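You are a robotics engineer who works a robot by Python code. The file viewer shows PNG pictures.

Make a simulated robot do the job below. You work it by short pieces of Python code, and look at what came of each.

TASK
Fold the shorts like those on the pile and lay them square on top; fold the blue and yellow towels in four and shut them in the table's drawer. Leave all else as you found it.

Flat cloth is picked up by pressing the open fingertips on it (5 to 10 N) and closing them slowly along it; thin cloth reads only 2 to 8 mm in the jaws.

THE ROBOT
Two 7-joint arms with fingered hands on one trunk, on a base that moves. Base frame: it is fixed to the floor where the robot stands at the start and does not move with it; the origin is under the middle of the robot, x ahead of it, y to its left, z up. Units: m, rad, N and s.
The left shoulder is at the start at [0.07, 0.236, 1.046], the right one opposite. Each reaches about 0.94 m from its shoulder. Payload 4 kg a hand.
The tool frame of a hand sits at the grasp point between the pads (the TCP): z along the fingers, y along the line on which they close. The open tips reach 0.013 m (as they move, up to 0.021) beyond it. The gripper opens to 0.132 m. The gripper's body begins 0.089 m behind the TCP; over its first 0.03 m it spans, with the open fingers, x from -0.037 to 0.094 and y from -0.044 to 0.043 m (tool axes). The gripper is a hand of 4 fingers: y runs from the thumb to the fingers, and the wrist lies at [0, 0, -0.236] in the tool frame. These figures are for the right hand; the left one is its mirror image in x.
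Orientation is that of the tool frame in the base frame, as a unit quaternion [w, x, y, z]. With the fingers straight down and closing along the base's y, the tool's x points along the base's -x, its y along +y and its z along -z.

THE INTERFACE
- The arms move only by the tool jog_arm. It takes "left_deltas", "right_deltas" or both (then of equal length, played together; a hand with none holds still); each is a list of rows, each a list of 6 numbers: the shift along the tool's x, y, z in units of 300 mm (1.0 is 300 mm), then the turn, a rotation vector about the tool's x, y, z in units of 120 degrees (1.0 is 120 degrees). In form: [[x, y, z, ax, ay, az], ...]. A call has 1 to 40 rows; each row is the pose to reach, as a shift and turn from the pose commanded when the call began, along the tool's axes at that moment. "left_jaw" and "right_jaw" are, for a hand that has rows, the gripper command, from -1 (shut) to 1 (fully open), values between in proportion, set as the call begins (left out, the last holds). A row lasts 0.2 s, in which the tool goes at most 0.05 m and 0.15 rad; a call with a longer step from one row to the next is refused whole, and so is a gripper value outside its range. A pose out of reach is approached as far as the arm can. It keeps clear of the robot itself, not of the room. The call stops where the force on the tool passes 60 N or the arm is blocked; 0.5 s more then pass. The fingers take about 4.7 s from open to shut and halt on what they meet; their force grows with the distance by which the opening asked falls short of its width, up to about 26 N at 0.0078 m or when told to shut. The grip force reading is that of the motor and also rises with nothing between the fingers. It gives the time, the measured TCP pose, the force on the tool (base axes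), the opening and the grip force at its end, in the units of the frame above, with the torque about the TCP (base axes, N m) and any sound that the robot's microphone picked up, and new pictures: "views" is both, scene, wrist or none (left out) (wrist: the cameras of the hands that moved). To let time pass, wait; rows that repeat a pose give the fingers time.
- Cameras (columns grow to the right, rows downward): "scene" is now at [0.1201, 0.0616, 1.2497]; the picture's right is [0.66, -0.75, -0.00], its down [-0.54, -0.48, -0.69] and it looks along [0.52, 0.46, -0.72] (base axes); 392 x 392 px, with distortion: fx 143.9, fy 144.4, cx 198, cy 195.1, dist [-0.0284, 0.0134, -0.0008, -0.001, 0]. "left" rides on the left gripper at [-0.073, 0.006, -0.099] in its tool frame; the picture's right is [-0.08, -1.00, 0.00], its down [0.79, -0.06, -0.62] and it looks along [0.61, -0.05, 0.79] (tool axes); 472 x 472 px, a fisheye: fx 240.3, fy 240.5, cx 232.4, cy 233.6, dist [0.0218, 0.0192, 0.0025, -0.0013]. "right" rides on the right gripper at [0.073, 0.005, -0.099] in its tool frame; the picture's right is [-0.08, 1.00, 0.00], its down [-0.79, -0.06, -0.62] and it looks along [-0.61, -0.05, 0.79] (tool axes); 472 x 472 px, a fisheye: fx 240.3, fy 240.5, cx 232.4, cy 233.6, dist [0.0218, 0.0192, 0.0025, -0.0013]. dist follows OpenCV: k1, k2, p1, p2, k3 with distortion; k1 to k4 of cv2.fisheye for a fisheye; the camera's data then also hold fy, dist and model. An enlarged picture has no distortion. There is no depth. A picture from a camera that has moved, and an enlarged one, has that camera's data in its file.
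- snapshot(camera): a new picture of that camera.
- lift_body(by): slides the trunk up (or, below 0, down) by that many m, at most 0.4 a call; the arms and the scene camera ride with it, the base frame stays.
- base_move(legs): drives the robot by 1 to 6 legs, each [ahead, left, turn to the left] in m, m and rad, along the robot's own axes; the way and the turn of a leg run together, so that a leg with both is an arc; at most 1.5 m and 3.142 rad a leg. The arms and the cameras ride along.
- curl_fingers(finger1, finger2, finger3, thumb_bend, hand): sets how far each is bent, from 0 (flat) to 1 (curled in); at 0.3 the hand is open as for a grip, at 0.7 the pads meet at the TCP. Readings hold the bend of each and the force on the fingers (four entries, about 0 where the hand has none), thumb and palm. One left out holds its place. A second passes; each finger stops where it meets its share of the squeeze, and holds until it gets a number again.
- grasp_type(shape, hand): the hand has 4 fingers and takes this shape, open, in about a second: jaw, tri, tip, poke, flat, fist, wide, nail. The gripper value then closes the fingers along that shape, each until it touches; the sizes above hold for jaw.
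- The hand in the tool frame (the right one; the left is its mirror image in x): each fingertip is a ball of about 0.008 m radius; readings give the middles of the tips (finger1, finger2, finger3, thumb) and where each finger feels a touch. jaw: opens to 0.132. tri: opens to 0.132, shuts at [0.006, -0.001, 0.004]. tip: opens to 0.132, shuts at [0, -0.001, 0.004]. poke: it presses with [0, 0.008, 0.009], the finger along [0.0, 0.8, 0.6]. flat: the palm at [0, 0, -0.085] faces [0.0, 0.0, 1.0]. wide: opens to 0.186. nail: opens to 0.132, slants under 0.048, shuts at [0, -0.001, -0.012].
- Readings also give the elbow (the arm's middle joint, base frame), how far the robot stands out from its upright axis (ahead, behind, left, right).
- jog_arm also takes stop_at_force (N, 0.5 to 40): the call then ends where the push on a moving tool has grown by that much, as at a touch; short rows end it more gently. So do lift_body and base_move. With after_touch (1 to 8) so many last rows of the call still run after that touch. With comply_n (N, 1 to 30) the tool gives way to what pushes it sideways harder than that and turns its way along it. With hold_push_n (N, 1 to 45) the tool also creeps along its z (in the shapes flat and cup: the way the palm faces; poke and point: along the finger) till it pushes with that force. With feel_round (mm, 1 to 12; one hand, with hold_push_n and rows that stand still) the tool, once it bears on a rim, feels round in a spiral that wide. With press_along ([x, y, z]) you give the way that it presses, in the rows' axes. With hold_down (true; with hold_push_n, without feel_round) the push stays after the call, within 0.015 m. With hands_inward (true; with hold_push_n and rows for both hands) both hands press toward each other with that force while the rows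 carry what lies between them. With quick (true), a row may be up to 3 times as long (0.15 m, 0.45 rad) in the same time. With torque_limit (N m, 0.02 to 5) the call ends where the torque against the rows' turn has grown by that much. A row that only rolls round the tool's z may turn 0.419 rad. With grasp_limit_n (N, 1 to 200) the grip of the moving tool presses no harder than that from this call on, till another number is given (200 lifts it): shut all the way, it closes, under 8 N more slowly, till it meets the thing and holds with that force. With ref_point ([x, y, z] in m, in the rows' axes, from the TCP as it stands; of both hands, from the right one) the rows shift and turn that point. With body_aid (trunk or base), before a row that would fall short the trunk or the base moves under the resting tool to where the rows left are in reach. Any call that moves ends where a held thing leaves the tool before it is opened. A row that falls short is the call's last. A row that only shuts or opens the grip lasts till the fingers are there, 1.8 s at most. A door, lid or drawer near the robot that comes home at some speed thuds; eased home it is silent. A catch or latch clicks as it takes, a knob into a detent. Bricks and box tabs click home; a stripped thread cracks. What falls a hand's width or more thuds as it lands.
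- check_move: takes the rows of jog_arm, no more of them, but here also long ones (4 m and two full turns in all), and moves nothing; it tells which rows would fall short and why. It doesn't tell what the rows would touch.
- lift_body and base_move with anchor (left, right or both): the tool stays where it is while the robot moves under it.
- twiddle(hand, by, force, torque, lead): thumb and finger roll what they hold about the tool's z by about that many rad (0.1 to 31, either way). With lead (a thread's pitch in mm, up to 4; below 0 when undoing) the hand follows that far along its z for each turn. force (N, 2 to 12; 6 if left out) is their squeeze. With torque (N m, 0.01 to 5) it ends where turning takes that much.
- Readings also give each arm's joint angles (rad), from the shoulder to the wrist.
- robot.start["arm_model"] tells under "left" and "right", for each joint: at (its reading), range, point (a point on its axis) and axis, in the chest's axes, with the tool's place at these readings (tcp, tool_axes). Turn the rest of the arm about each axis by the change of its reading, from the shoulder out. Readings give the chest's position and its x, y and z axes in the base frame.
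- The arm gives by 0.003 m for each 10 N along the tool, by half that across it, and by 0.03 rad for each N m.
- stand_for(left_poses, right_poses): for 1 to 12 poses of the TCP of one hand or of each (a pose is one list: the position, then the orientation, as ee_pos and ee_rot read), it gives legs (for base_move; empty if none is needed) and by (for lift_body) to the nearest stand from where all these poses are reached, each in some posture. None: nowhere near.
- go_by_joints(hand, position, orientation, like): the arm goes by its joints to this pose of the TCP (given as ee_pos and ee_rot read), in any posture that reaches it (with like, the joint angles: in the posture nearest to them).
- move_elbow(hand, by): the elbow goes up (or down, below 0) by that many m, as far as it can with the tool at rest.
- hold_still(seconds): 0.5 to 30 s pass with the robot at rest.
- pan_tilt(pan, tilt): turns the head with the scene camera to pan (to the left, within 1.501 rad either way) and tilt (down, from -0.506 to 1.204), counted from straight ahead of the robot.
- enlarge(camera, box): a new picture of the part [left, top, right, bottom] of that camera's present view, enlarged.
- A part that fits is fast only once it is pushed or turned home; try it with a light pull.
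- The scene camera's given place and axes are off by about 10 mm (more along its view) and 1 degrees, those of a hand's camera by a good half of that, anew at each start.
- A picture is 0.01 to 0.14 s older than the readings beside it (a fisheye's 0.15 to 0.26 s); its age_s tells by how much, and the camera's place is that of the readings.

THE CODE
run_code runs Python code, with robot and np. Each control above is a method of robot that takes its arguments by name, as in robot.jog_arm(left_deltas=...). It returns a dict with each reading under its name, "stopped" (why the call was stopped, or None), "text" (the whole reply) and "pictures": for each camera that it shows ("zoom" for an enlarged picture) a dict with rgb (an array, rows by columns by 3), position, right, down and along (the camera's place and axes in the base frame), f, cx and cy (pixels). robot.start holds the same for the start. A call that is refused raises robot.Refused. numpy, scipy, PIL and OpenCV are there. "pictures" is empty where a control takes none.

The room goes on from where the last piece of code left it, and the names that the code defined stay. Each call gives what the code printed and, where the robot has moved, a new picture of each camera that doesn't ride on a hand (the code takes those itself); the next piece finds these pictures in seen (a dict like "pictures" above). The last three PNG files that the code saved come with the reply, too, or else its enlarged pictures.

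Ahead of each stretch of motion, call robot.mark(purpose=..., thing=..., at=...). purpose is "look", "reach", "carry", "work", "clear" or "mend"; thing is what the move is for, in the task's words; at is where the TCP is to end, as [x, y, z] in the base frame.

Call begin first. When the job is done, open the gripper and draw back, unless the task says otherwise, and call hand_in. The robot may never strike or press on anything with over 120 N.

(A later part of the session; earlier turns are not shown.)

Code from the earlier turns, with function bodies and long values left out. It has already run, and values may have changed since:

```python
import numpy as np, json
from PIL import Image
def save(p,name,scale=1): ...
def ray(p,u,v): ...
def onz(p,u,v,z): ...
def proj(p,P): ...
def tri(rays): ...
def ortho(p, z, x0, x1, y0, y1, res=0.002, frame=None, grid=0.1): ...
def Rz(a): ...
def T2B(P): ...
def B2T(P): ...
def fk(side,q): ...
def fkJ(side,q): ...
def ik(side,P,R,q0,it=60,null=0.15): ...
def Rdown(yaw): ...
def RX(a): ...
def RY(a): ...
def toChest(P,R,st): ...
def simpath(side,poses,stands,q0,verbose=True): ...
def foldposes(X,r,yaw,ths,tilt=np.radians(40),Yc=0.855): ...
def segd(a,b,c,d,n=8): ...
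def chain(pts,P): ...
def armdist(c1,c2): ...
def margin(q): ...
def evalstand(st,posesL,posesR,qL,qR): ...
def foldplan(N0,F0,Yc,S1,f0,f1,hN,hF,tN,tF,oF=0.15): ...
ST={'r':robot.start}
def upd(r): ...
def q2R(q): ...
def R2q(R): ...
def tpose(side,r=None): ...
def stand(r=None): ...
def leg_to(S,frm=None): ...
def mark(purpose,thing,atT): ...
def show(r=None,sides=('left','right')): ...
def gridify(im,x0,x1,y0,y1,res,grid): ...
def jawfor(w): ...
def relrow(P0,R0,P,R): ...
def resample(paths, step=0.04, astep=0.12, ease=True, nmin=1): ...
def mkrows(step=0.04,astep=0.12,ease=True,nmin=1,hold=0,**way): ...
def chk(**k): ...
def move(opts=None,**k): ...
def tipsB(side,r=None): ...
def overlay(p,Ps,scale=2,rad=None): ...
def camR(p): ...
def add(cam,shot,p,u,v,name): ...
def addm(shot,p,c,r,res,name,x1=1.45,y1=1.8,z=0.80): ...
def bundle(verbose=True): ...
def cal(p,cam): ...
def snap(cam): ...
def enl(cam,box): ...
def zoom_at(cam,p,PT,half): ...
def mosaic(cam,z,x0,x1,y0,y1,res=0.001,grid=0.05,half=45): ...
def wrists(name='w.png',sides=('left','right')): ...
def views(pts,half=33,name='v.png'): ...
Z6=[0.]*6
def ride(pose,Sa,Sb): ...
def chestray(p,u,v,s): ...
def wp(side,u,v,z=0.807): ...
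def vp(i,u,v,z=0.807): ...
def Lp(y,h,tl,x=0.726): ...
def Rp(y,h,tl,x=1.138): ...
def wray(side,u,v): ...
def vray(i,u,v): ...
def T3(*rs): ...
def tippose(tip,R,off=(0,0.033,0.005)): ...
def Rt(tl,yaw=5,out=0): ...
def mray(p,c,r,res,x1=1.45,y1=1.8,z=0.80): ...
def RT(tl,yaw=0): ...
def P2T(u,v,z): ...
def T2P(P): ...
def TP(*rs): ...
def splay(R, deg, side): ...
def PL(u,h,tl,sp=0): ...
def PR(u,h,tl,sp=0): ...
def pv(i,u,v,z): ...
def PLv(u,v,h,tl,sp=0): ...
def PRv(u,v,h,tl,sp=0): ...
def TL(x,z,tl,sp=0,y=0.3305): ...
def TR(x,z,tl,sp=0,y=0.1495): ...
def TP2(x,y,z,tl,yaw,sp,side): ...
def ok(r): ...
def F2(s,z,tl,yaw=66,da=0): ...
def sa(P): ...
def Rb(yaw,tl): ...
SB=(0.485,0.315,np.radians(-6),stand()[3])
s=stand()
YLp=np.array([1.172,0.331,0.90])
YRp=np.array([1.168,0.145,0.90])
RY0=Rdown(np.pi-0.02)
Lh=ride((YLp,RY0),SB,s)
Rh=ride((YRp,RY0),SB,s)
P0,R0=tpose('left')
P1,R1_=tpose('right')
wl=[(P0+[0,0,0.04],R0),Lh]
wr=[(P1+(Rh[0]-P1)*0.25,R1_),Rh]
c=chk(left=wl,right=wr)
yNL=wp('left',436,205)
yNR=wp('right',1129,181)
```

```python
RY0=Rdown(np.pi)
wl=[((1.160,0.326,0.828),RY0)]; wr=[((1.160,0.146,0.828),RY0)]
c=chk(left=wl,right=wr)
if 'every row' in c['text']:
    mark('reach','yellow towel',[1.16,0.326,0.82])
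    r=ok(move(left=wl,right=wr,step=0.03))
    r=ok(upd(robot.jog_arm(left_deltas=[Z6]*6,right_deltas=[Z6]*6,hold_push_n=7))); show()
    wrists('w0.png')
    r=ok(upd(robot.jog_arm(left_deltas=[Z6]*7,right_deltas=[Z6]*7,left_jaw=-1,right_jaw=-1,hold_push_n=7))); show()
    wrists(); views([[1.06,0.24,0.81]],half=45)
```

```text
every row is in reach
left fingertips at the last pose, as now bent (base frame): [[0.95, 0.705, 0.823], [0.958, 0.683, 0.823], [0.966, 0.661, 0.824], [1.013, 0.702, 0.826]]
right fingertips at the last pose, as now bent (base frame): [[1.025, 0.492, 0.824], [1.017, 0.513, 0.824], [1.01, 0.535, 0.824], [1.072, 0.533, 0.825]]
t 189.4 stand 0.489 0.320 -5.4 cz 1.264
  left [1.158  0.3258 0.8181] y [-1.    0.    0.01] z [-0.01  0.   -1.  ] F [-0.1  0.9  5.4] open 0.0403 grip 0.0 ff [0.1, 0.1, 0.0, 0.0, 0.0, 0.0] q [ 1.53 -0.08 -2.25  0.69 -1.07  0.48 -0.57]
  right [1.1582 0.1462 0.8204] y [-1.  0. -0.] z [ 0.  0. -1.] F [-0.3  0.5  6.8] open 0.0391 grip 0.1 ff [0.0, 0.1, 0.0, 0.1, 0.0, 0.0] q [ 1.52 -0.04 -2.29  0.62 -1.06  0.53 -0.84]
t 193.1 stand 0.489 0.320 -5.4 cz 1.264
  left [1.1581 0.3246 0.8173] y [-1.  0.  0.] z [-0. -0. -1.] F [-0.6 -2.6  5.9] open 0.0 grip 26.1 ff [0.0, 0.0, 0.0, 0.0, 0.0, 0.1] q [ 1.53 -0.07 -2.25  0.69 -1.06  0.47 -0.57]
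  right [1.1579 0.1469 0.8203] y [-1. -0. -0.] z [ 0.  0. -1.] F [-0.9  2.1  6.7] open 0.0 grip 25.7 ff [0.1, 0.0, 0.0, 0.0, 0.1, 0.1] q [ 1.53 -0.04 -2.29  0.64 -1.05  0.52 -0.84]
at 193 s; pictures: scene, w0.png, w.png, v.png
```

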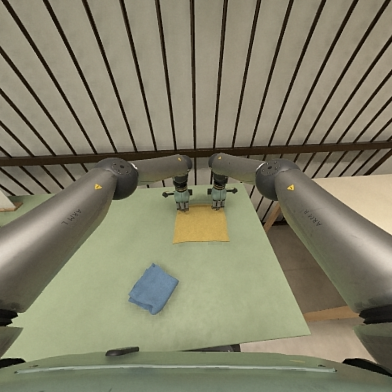

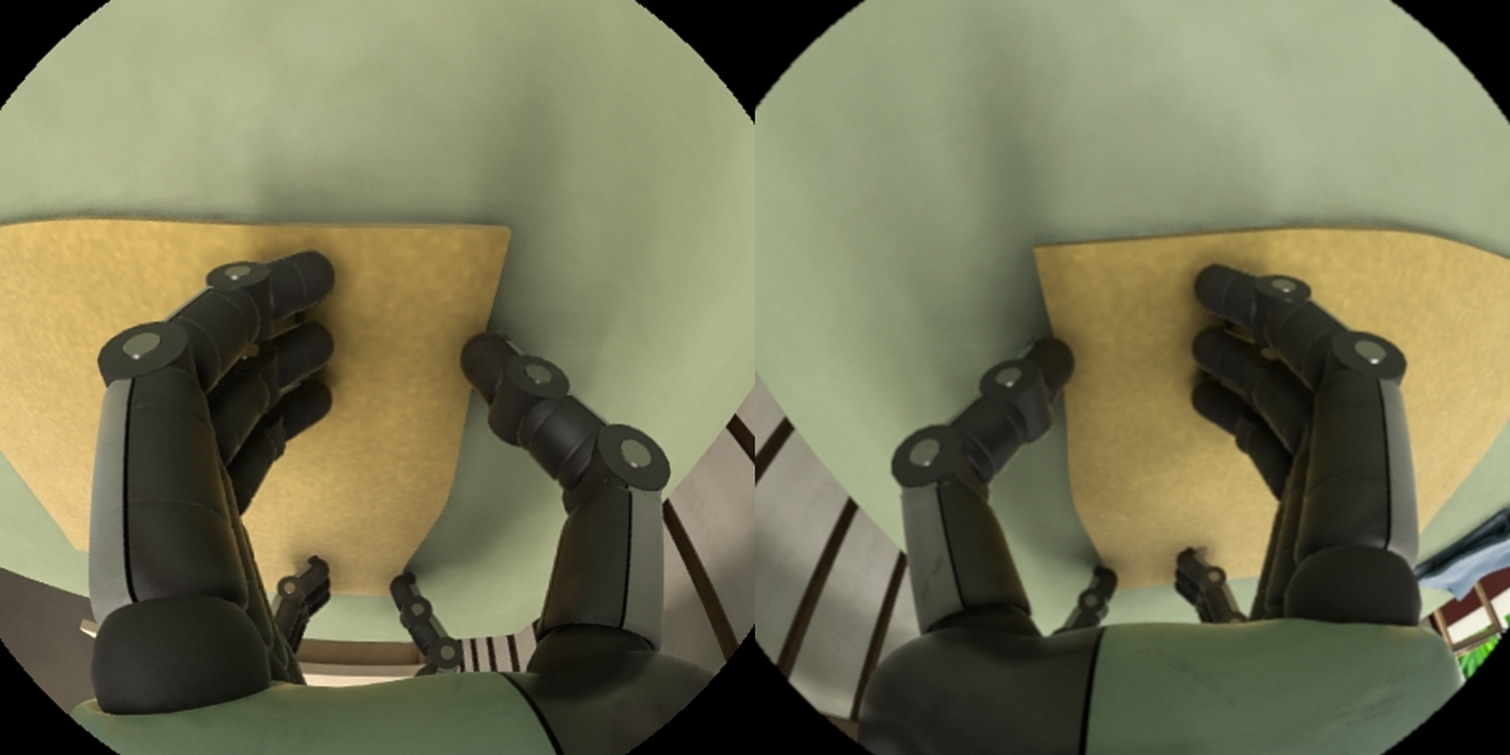

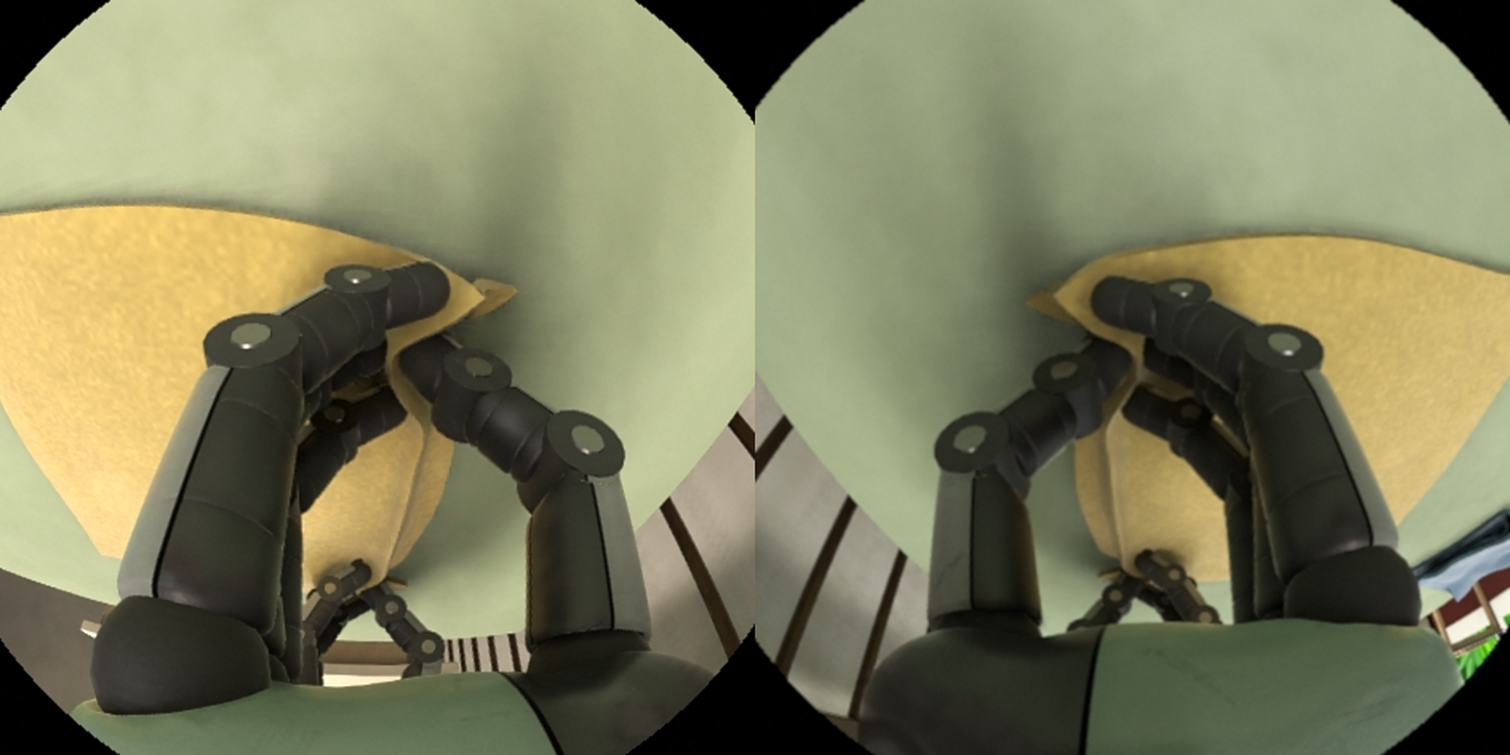

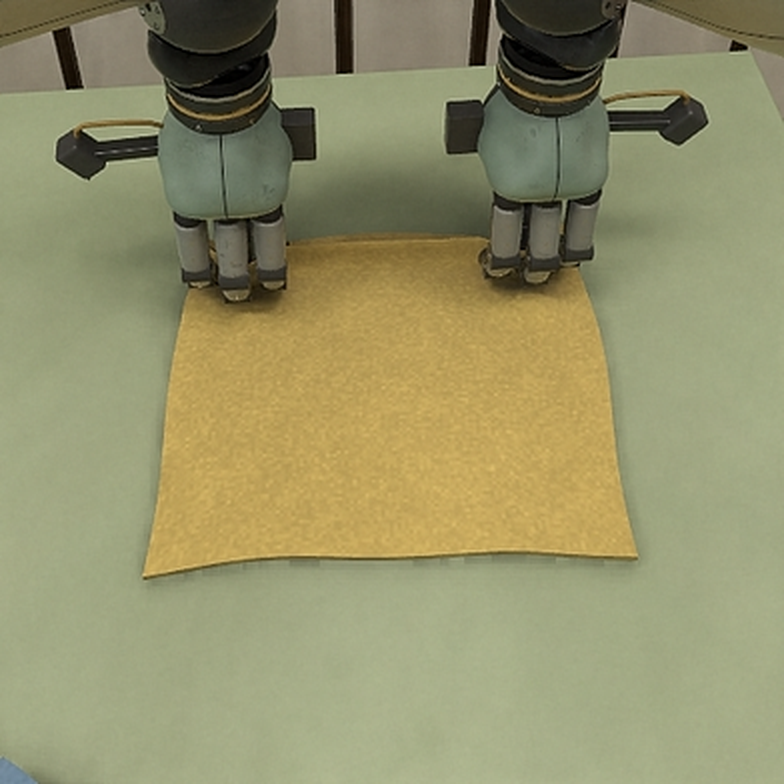

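```python
yNL=vp(0,143,576);yNR=vp(0,638,557);print(yNL,yNR)
def TL(x,z,tl,sp=0,y=0.324,dx=0): return (np.array([x+dx,y,z]),splay(RT(tl,0),sp,'left'))
def TR(x,z,tl,sp=0,y=0.1485,dx=0): return (np.array([x+dx,y,z]),splay(RT(tl,0),sp,'right'))
pts=[(1.145,0.856,7),(1.105,0.877,18),(1.06,0.866,30,1)]
c=chk(left=[TL(*p) for p in pts],right=[TR(*p) for p in pts])
if 'every row' in c['text']:
    mark('work','yellow towel',[1.025,0.328,0.83])
    r=ok(move(left=[TL(*p) for p in pts],right=[TR(*p) for p in pts],step=0.018,astep=0.1)); show()
    wrists(); views([[1.03,0.24,0.81]],half=45)
```

```text
[0.958 0.388 0.807] [0.945 0.116 0.807]
every row is in reach
left fingertips at the last pose, as now bent (base frame): [[0.889, 0.682, 0.863], [0.886, 0.656, 0.854], [0.901, 0.637, 0.859], [0.901, 0.662, 0.865]]
right fingertips at the last pose, as now bent (base frame): [[0.962, 0.472, 0.864], [0.945, 0.49, 0.853], [0.944, 0.514, 0.859], [0.96, 0.496, 0.865]]
t 195.6 stand 0.489 0.320 -5.4 cz 1.264
  left [1.0596 0.3244 0.8627] y [-0.86 -0.   -0.5 ] z [ 0.5  -0.01 -0.86] F [ 0.1 -2.2  0.1] open 0.0 grip 25.8 ff [0.0, 0.0, 0.0, 0.0, 0.0, 0.1] q [ 1.69  0.23 -2.11  1.82 -1.08 -0.54  0.09]
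  right [1.0594 0.1483 0.8628] y [-0.87  0.   -0.5 ] z [ 0.5   0.01 -0.87] F [-0.3  2.7 -0.3] open 0.0 grip 25.8 ff [0.0, 0.0, 0.1, 0.0, 0.1, 0.0] q [ 1.68  0.51 -2.12  1.89 -0.87 -0.55 -0.39]
at 196 s; pictures: scene, w.png, v.png
```

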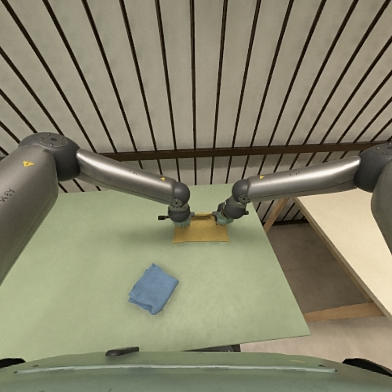

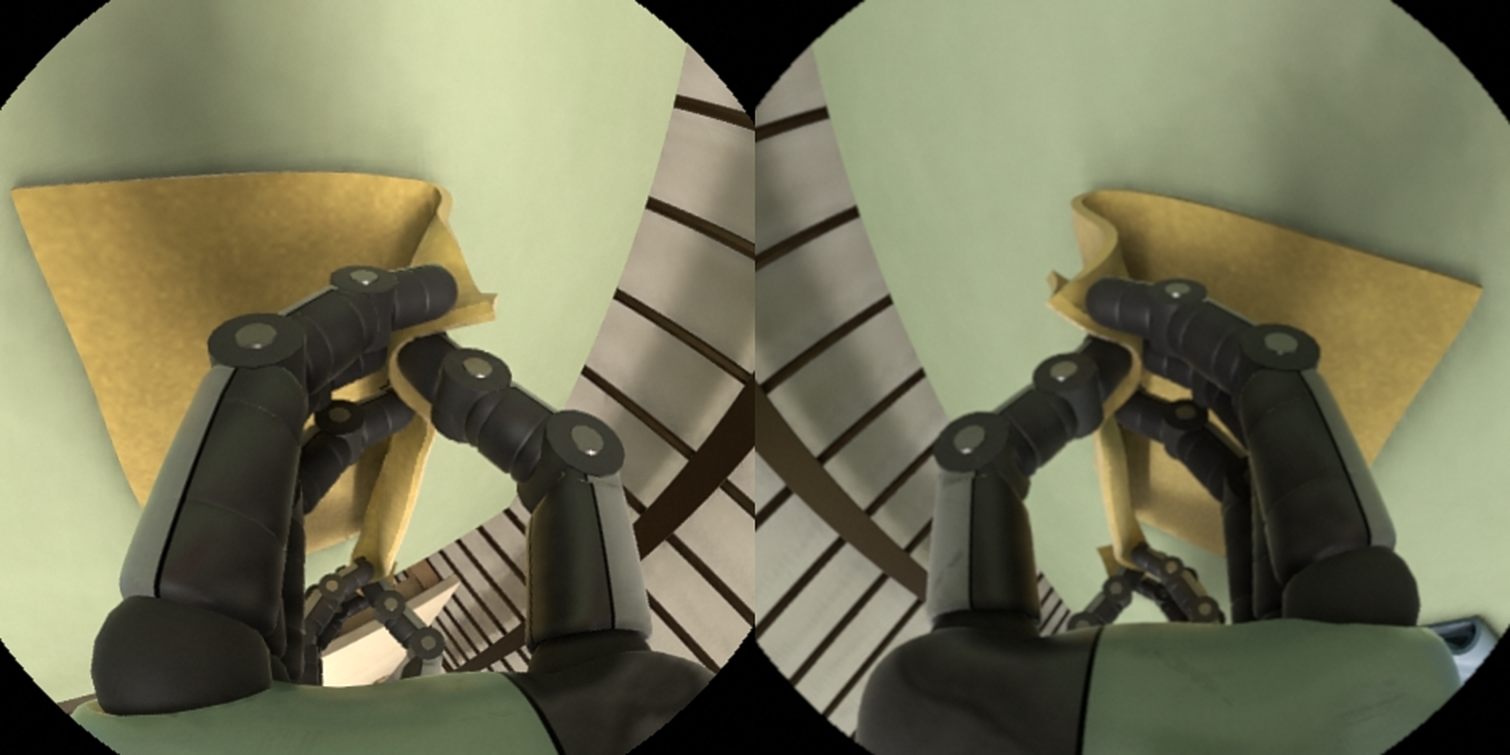

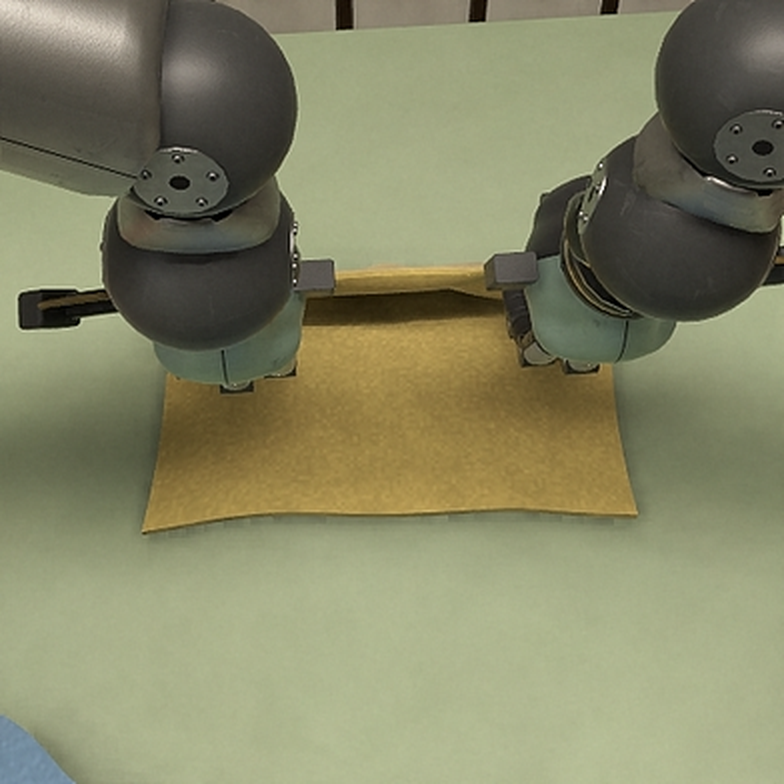

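```python
print('NL',vp(0,142,533),wp('left',13,189),'NR',vp(0,638,515),wp('right',1481,289),'fold',wp('left',447,192,0.82),wp('right',1076,205,0.82))
wl=[TL(1.040,0.850,33,1.5,0.329),TL(1.020,0.832,35,2,0.332)]; wr=[TR(1.028,0.850,33,1.5,0.154),TR(1.002,0.832,35,2,0.157)]
c=chk(left=wl,right=wr)
if 'every row' in c['text']:
    r=ok(move(left=wl,right=wr,step=0.016,astep=0.1)); show()
    wrists(); views([[1.03,0.24,0.81]],half=45)
```

```text
NL [0.958 0.388 0.807] [0.956 0.381 0.807] NR [0.944 0.116 0.807] [0.948 0.119 0.807] fold [1.104 0.365 0.82 ] [1.108 0.109 0.82 ]
every row is in reach
left fingertips at the last pose, as now bent (base frame): [[0.85, 0.676, 0.834], [0.847, 0.65, 0.822], [0.862, 0.631, 0.831], [0.861, 0.655, 0.835]]
right fingertips at the last pose, as now bent (base frame): [[0.906, 0.461, 0.833], [0.89, 0.48, 0.823], [0.888, 0.504, 0.831], [0.903, 0.485, 0.835]]
t 197.5 stand 0.489 0.320 -5.4 cz 1.263
  left [1.0198 0.332  0.8317] y [-0.82 -0.   -0.57] z [ 0.57 -0.04 -0.82] F [-0.  -2.8  0.3] open 0.0 grip 25.5 ff [0.1, 0.1, 0.0, 0.0, 0.0, 0.0] q [ 1.62  0.21 -2.19  1.94 -1.07 -0.76  0.22]
  right [1.0024 0.1568 0.8318] y [-0.82  0.   -0.57] z [ 0.57  0.04 -0.82] F [ 0.   2.8 -0.1] open 0.0 grip 25.9 ff [0.0, 0.1, 0.0, 0.0, 0.0, 0.0] q [ 1.61  0.53 -2.2   2.06 -0.76 -0.82 -0.36]
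at 198 s; pictures: scene, w.png, v.png
```

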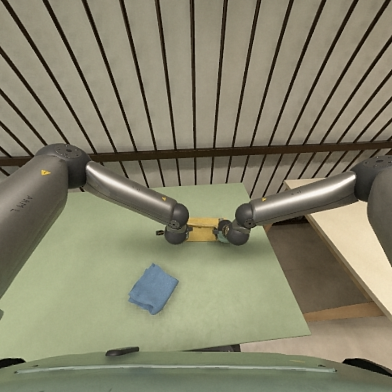

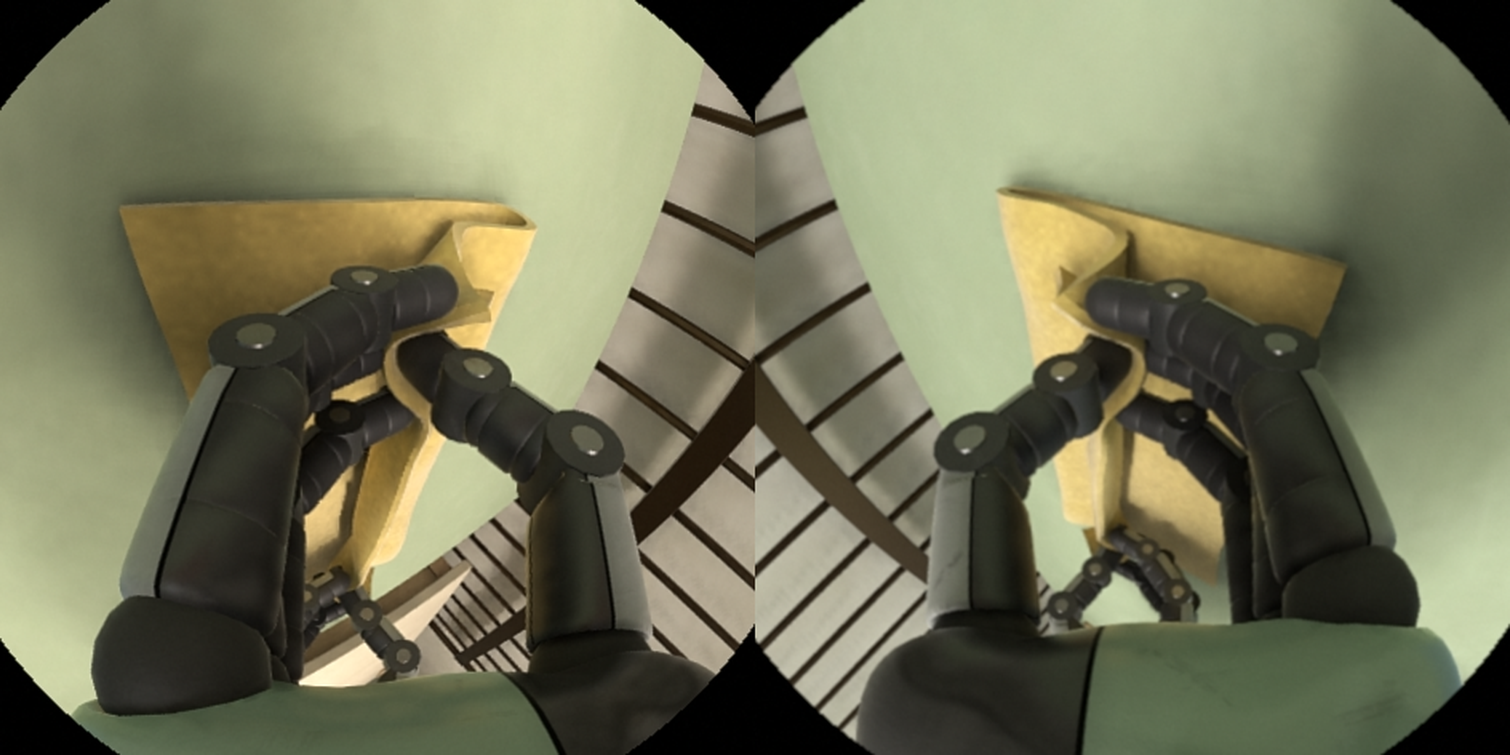

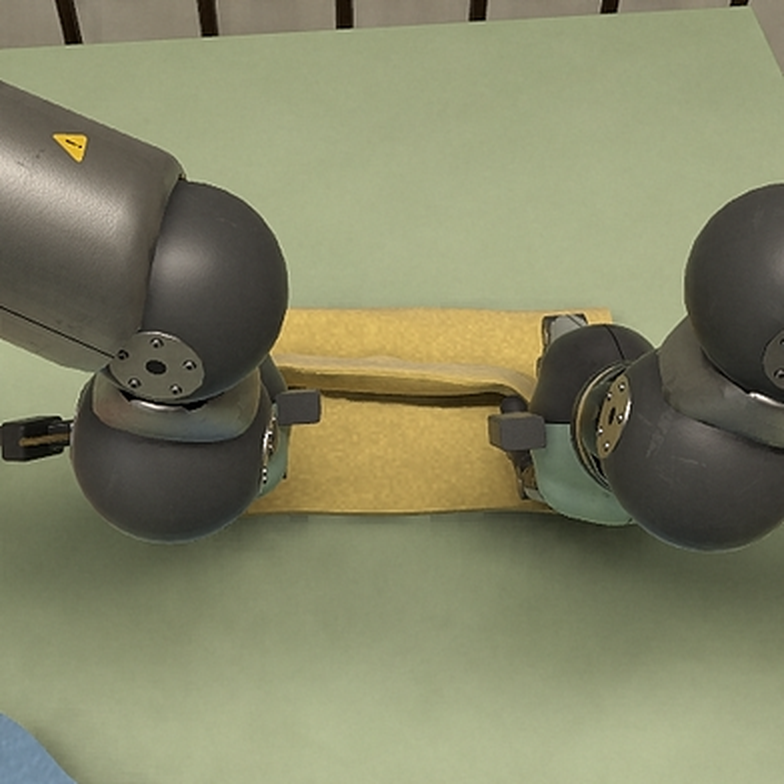

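```python
a=wp('left',121,208);b=wp('left',536,228,0.812);c_=wp('right',1345,266);d=wp('right',998,191,0.812)
print(a,b,np.linalg.norm((a-b)[:2]),c_,d,np.linalg.norm((c_-d)[:2]))
print('scene fold R',vp(0,611,311,0.812),'fold mid',vp(0,400,309,0.813),'near mid',vp(0,400,513))
print(T3(wray('right',998,191),vray(0,611,311)))
```

```text
[0.954 0.383 0.807] [1.107 0.36  0.812] 0.15471910030762204 [0.947 0.119 0.807] [1.08  0.108 0.812] 0.13345411196362603
scene fold R [1.075 0.102 0.812] fold mid [1.088 0.232 0.813] near mid [0.956 0.247 0.807]
(array([1.0684, 0.1048, 0.821 ]), [0.0006, 0.0006])
at 198 s; pictures: none, as the robot has not moved
```

```python
r=ok(move(left=[TL(1.005,0.832,35,2,0.333)],nmin=3))
wrists(sides=('left',)); 
mark('clear','yellow towel',[0.93,0.335,0.86])
r=ok(move(left=[TL(1.003,0.840,27,2,0.333)],right=[TR(1.000,0.840,27,2,0.157)],nmin=3,hold=4,opts=dict(left_jaw=jawfor(0.045),right_jaw=jawfor(0.045)))); show()
wrists('w2.png'); views([[1.03,0.24,0.81]],half=45)
```

```text
t 199.9 stand 0.489 0.320 -5.4 cz 1.263
  left [1.0027 0.3334 0.8402] y [-0.89 -0.01 -0.45] z [ 0.45 -0.04 -0.89] F [-0.1 -0.5 -0.2] open 0.0454 grip 0.0 ff [0.0, 0.0, 0.1, 0.0, 0.0, 0.0] q [ 1.65  0.26 -2.13  1.96 -1.09 -0.6   0.19]
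  right [1.0002 0.1571 0.8401] y [-0.89  0.   -0.46] z [ 0.46  0.04 -0.89] F [-0.4  0.7  0.1] open 0.0448 grip 0.3 ff [0.0, 0.0, 0.0, 0.1, 0.0, 0.0] q [ 1.65  0.53 -2.15  2.02 -0.87 -0.62 -0.31]
at 200 s; pictures: scene, w.png, w2.png, v.png
```

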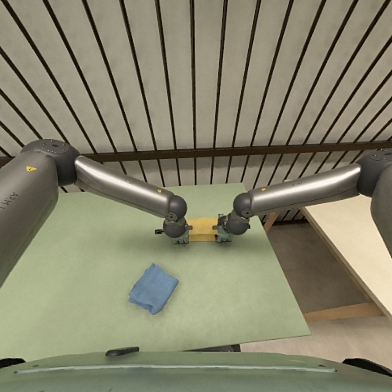

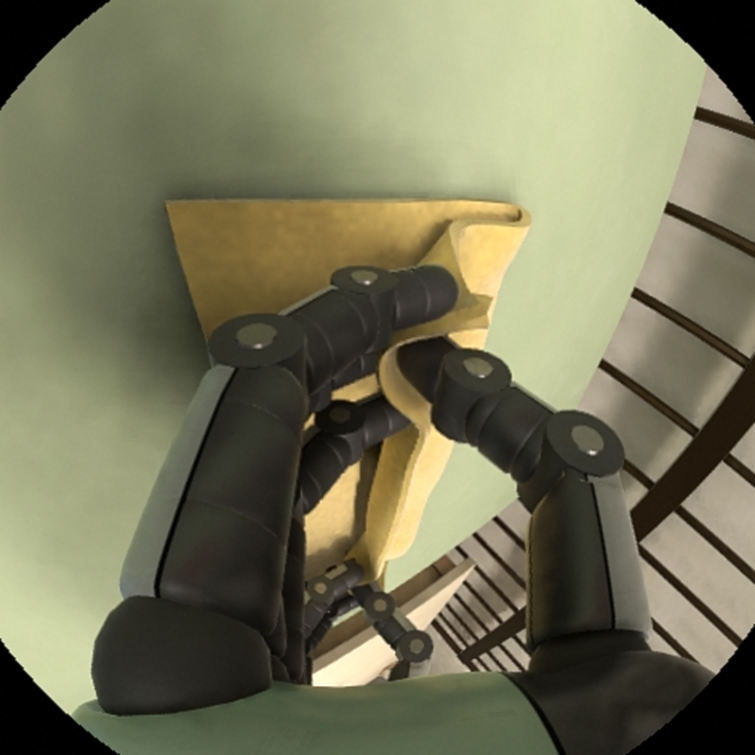

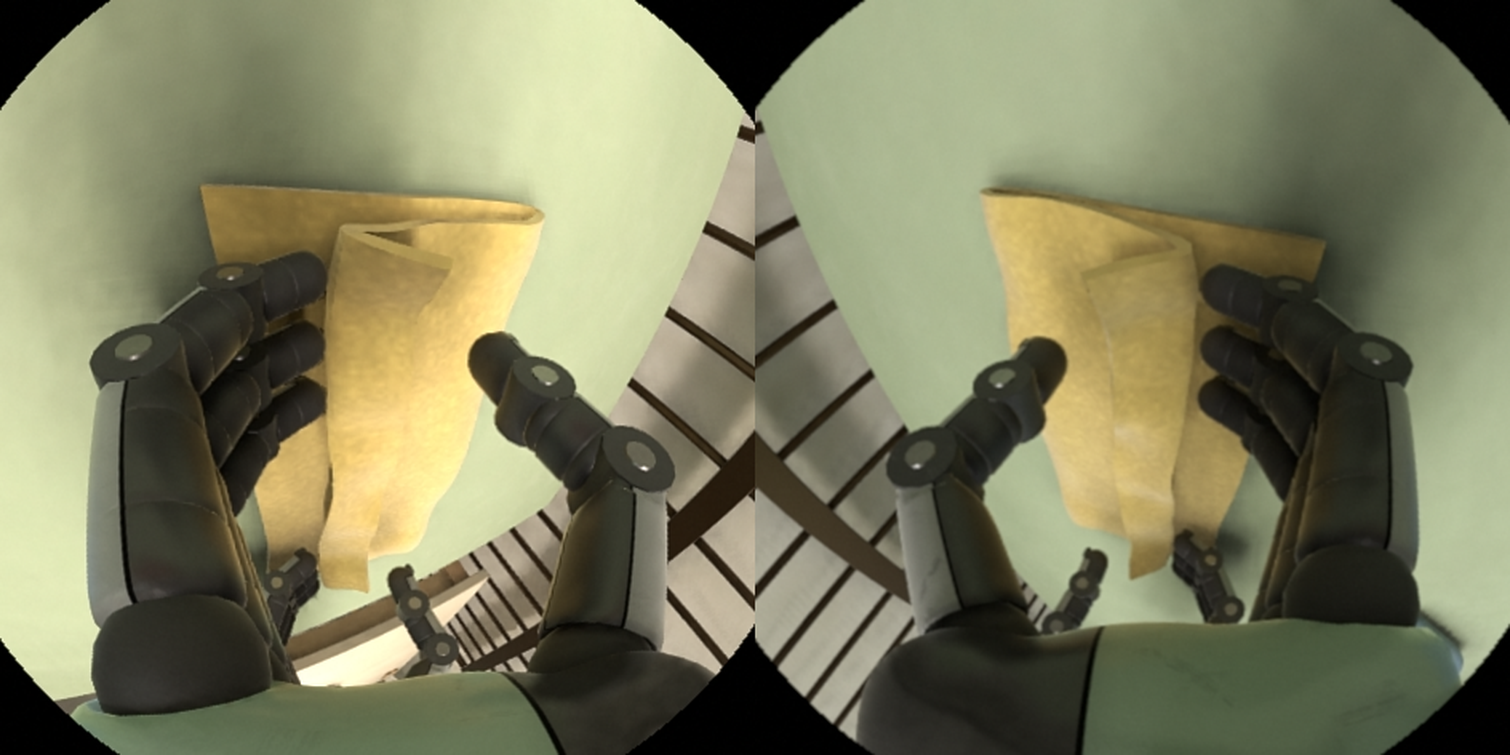

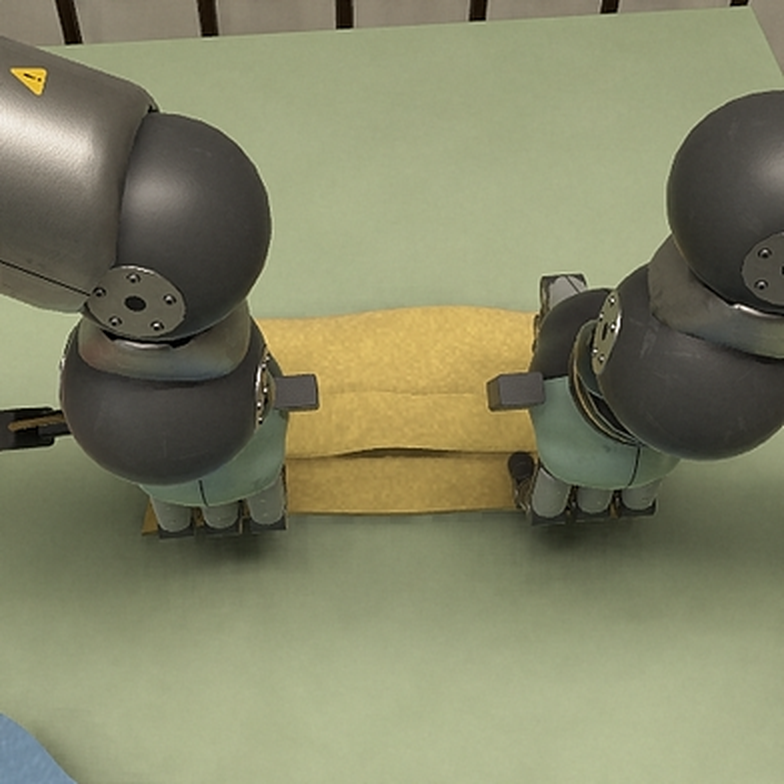

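```python
print('tail L',T3(wray('left',449,262),wray('right',1131,579)),'tail R',T3(wray('right',1083,270),wray('left',367,591)))
print('crease L',T3(wray('left',342,229),wray('right',1168,568)),'crease R',T3(wray('right',1190,245),wray('left',323,585)))
o,d=vray(0,400,392); print([B2T(o+d*(z-o[2])/d[2]).round(3) for z in (0.815,0.82,0.825)],'crease mid',vp(0,400,448,0.815))
o,d=wray('left',425,335); print([B2T(o+d*(z-o[2])/d[2]).round(3) for z in (0.815,0.82,0.825)])
o,d=wray('right',1105,330); print([B2T(o+d*(z-o[2])/d[2]).round(3) for z in (0.815,0.82,0.825)])
print('near',wp('left',202,186),wp('right',1326,242),'fold',wp('left',545,215,.816),wp('right',981,192,.816))
print(B2T(tipsB('left')).round(3),B2T(tipsB('right')).round(3))
a1=enl('left',[190,110,350,270]); a2=enl('right',[130,100,300,270])
im=np.hstack([a1['rgb'],a2['rgb']]); im=(255*(im/255.)**1.3).astype(np.uint8); Image.fromarray(im).resize((1510,755),Image.LANCZOS).save('a.png')
```

```text
tail L (array([1.0137, 0.3659, 0.8438]), [0.0028, 0.0028]) tail R (array([1.0082, 0.122 , 0.8442]), [0.0029, 0.0029])
crease L (array([0.9918, 0.3698, 0.8232]), [0.0031, 0.0031]) crease R (array([0.9822, 0.119 , 0.8255]), [0.0037, 0.0037])
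[array([1.027, 0.239, 0.815]), array([1.024, 0.239, 0.82 ]), array([1.021, 0.24 , 0.825])] crease mid [0.991 0.243 0.815]
[array([1.03 , 0.32 , 0.815]), array([1.026, 0.324, 0.82 ]), array([1.022, 0.329, 0.825])]
[array([1.027, 0.166, 0.815]), array([1.023, 0.162, 0.82 ]), array([1.02 , 0.158, 0.825])]
near [0.954 0.382 0.807] [0.948 0.118 0.807] fold [1.081 0.37  0.816] [1.079 0.106 0.816]
[[0.978 0.355 0.822]
 [0.977 0.332 0.821]
 [0.978 0.31  0.823]
 [1.034 0.333 0.85 ]] [[0.975 0.134 0.82 ]
 [0.976 0.158 0.822]
 [0.974 0.18  0.823]
 [1.031 0.156 0.851]]
at 200 s; pictures: a.png
```

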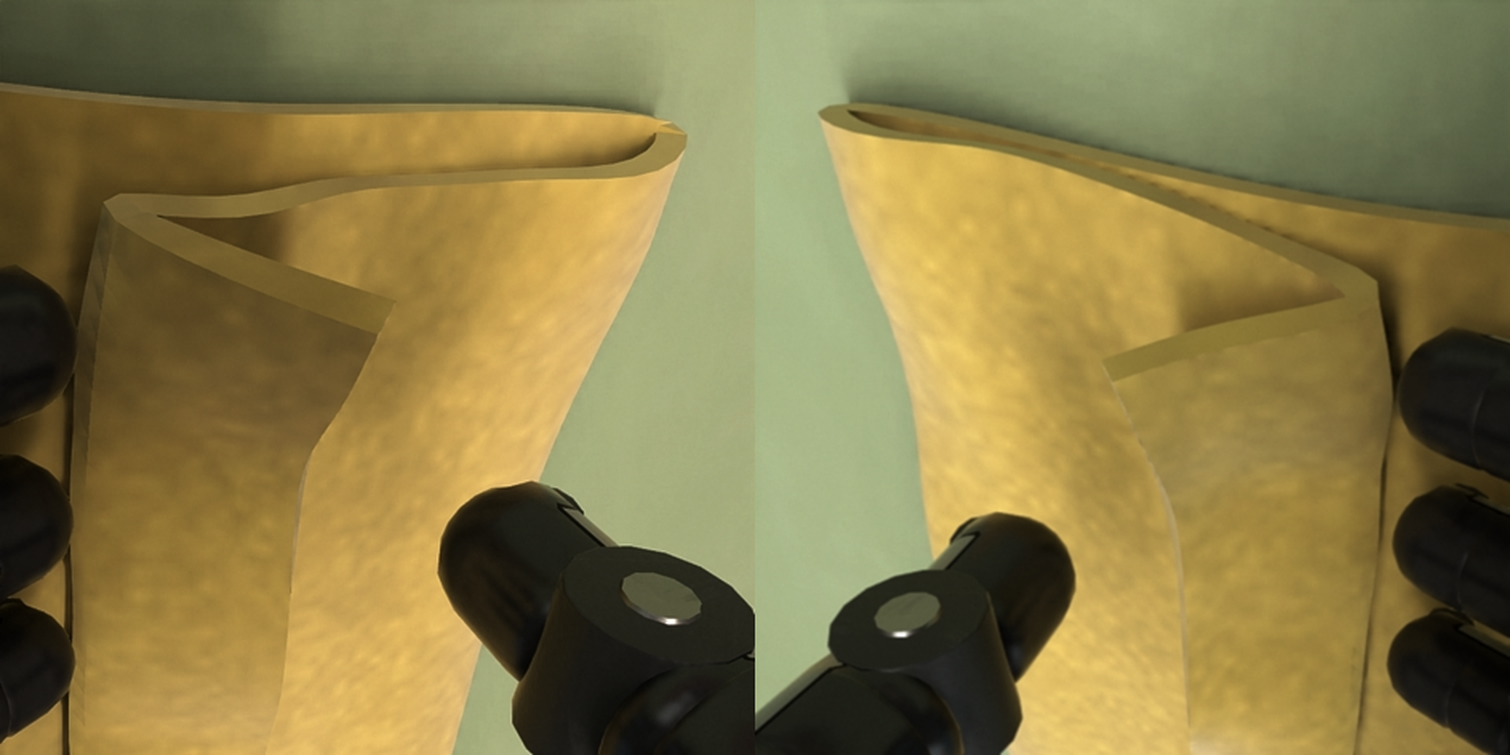

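```python
import inspect
r=upd(robot.hold_still(seconds=0.5)) if False else ST['r']
show()
wrists()
views([(1.0,0.25,0.82),(0.8,0.44,0.82)],half=40)
p=snap('scene'); Image.fromarray(p['rgb']).resize((980,980),Image.LANCZOS).save('s.png')
print(B2T(tipsB('left')).round(3)); print(B2T(tipsB('right')).round(3))
```

```text
t 199.9 stand 0.489 0.320 -5.4 cz 1.263
  left [1.0027 0.3334 0.8402] y [-0.89 -0.01 -0.45] z [ 0.45 -0.04 -0.89] F [-0.1 -0.5 -0.2] open 0.0454 grip 0.0 ff [0.0, 0.0, 0.1, 0.0, 0.0, 0.0] q [ 1.65  0.26 -2.13  1.96 -1.09 -0.6   0.19]
  right [1.0002 0.1571 0.8401] y [-0.89  0.   -0.46] z [ 0.46  0.04 -0.89] F [-0.4  0.7  0.1] open 0.0448 grip 0.3 ff [0.0, 0.0, 0.0, 0.1, 0.0, 0.0] q [ 1.65  0.53 -2.15  2.02 -0.87 -0.62 -0.31]
[[0.978 0.355 0.822]
 [0.977 0.332 0.821]
 [0.978 0.31  0.823]
 [1.034 0.333 0.85 ]]
[[0.975 0.134 0.82 ]
 [0.976 0.158 0.822]
 [0.974 0.18  0.823]
 [1.031 0.156 0.851]]
at 200 s; pictures: w.png, v.png, s.png
```

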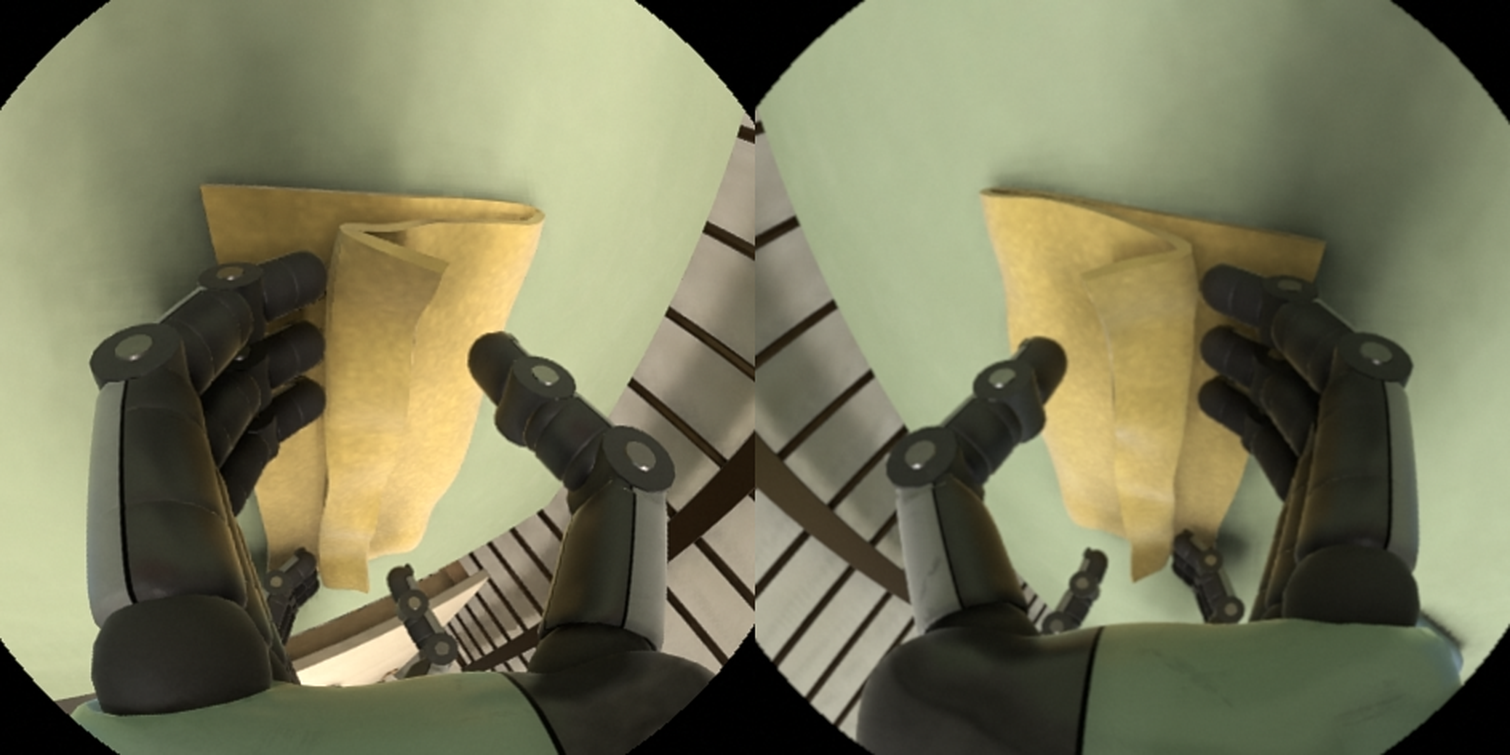

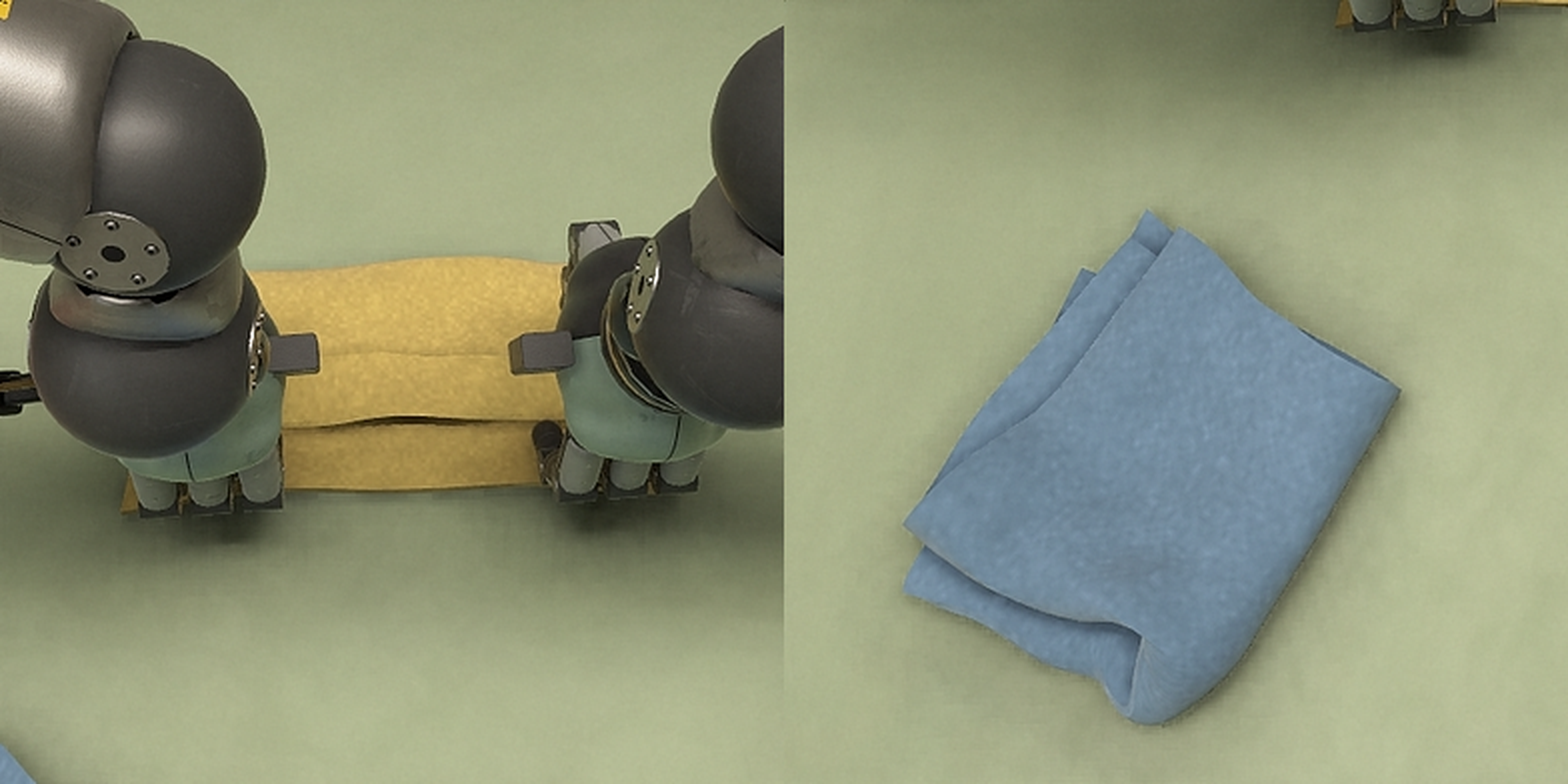

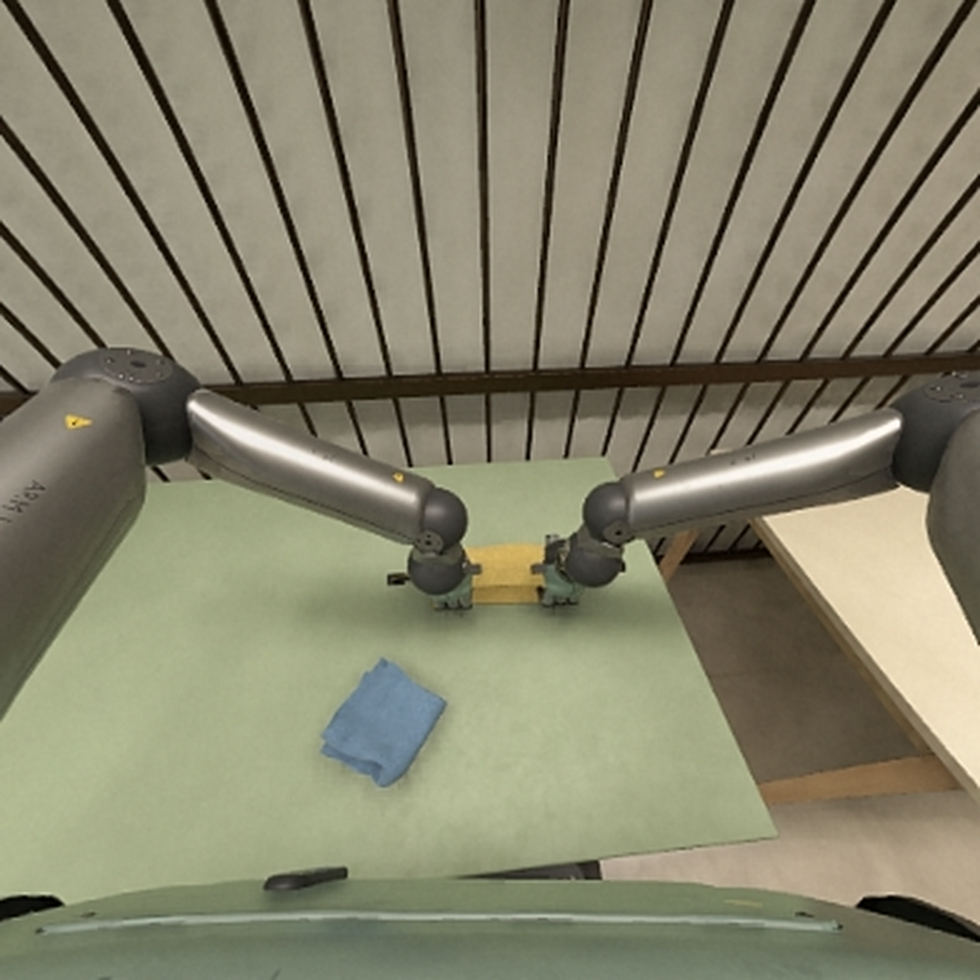

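```python
OFFT=np.array(ST['r']['left_fingertips'])[3]; print(OFFT, ST['r']['right_fingertips'][3])
def th(side,p,tl=0,sp=0): return tippose(p,splay(RT(tl,0),sp,side) if sp else RT(tl,0),OFFT*[0,1,1])
L=[th('left',(1.042,0.358,0.842),10,1),th('left',(1.038,0.367,0.828),2),th('left',(1.016,0.363,0.827),0),th('left',(1.004,0.350,0.828),0)]
Rr=[th('right',(1.038,0.131,0.842),10,1),th('right',(1.034,0.121,0.828),2),th('right',(1.010,0.125,0.827),0),th('right',(0.997,0.138,0.828),0)]
c=chk(left=L,right=Rr,step=0.012)
if 'every row' in c['text']:
    mark('mend','yellow towel',L[-1][0])
    move(left=L,right=Rr,step=0.012,astep=0.1); show(); wrists(); views([(1.0,0.25,0.82)],half=40)
```

```text
[ 0.0002 -0.0321  0.0051] [0.0009, -0.0321, 0.004]
every row is in reach
left fingertips at the last pose, as now bent (base frame): [[0.765, 0.665, 0.828], [0.772, 0.643, 0.828], [0.78, 0.621, 0.828], [0.831, 0.664, 0.829]]
right fingertips at the last pose, as now bent (base frame): [[0.843, 0.419, 0.828], [0.835, 0.441, 0.828], [0.828, 0.462, 0.828], [0.895, 0.462, 0.829]]
t 203.6 stand 0.489 0.320 -5.4 cz 1.264
  left [0.973  0.3498 0.8333] y [-1.  0. -0.] z [ 0.  0. -1.] F [0.1 0.1 0.1] open 0.0454 grip 0.0 ff [0.1, 0.0, 0.1, 0.1, 0.0, 0.1] q [ 1.65  0.32 -2.05  1.76 -1.11 -0.02 -0.06]
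  right [0.9646 0.1378 0.8335] y [-1. -0.  0.] z [-0.   -0.01 -1.  ] F [-0.1 -0.3 -0.1] open 0.045 grip 0.1 ff [0.1, 0.0, 0.0, 0.0, 0.0, 0.1] q [ 1.66  0.46 -2.08  1.78 -1.1  -0.02 -0.38]
at 204 s; pictures: scene, w.png, v.png
```

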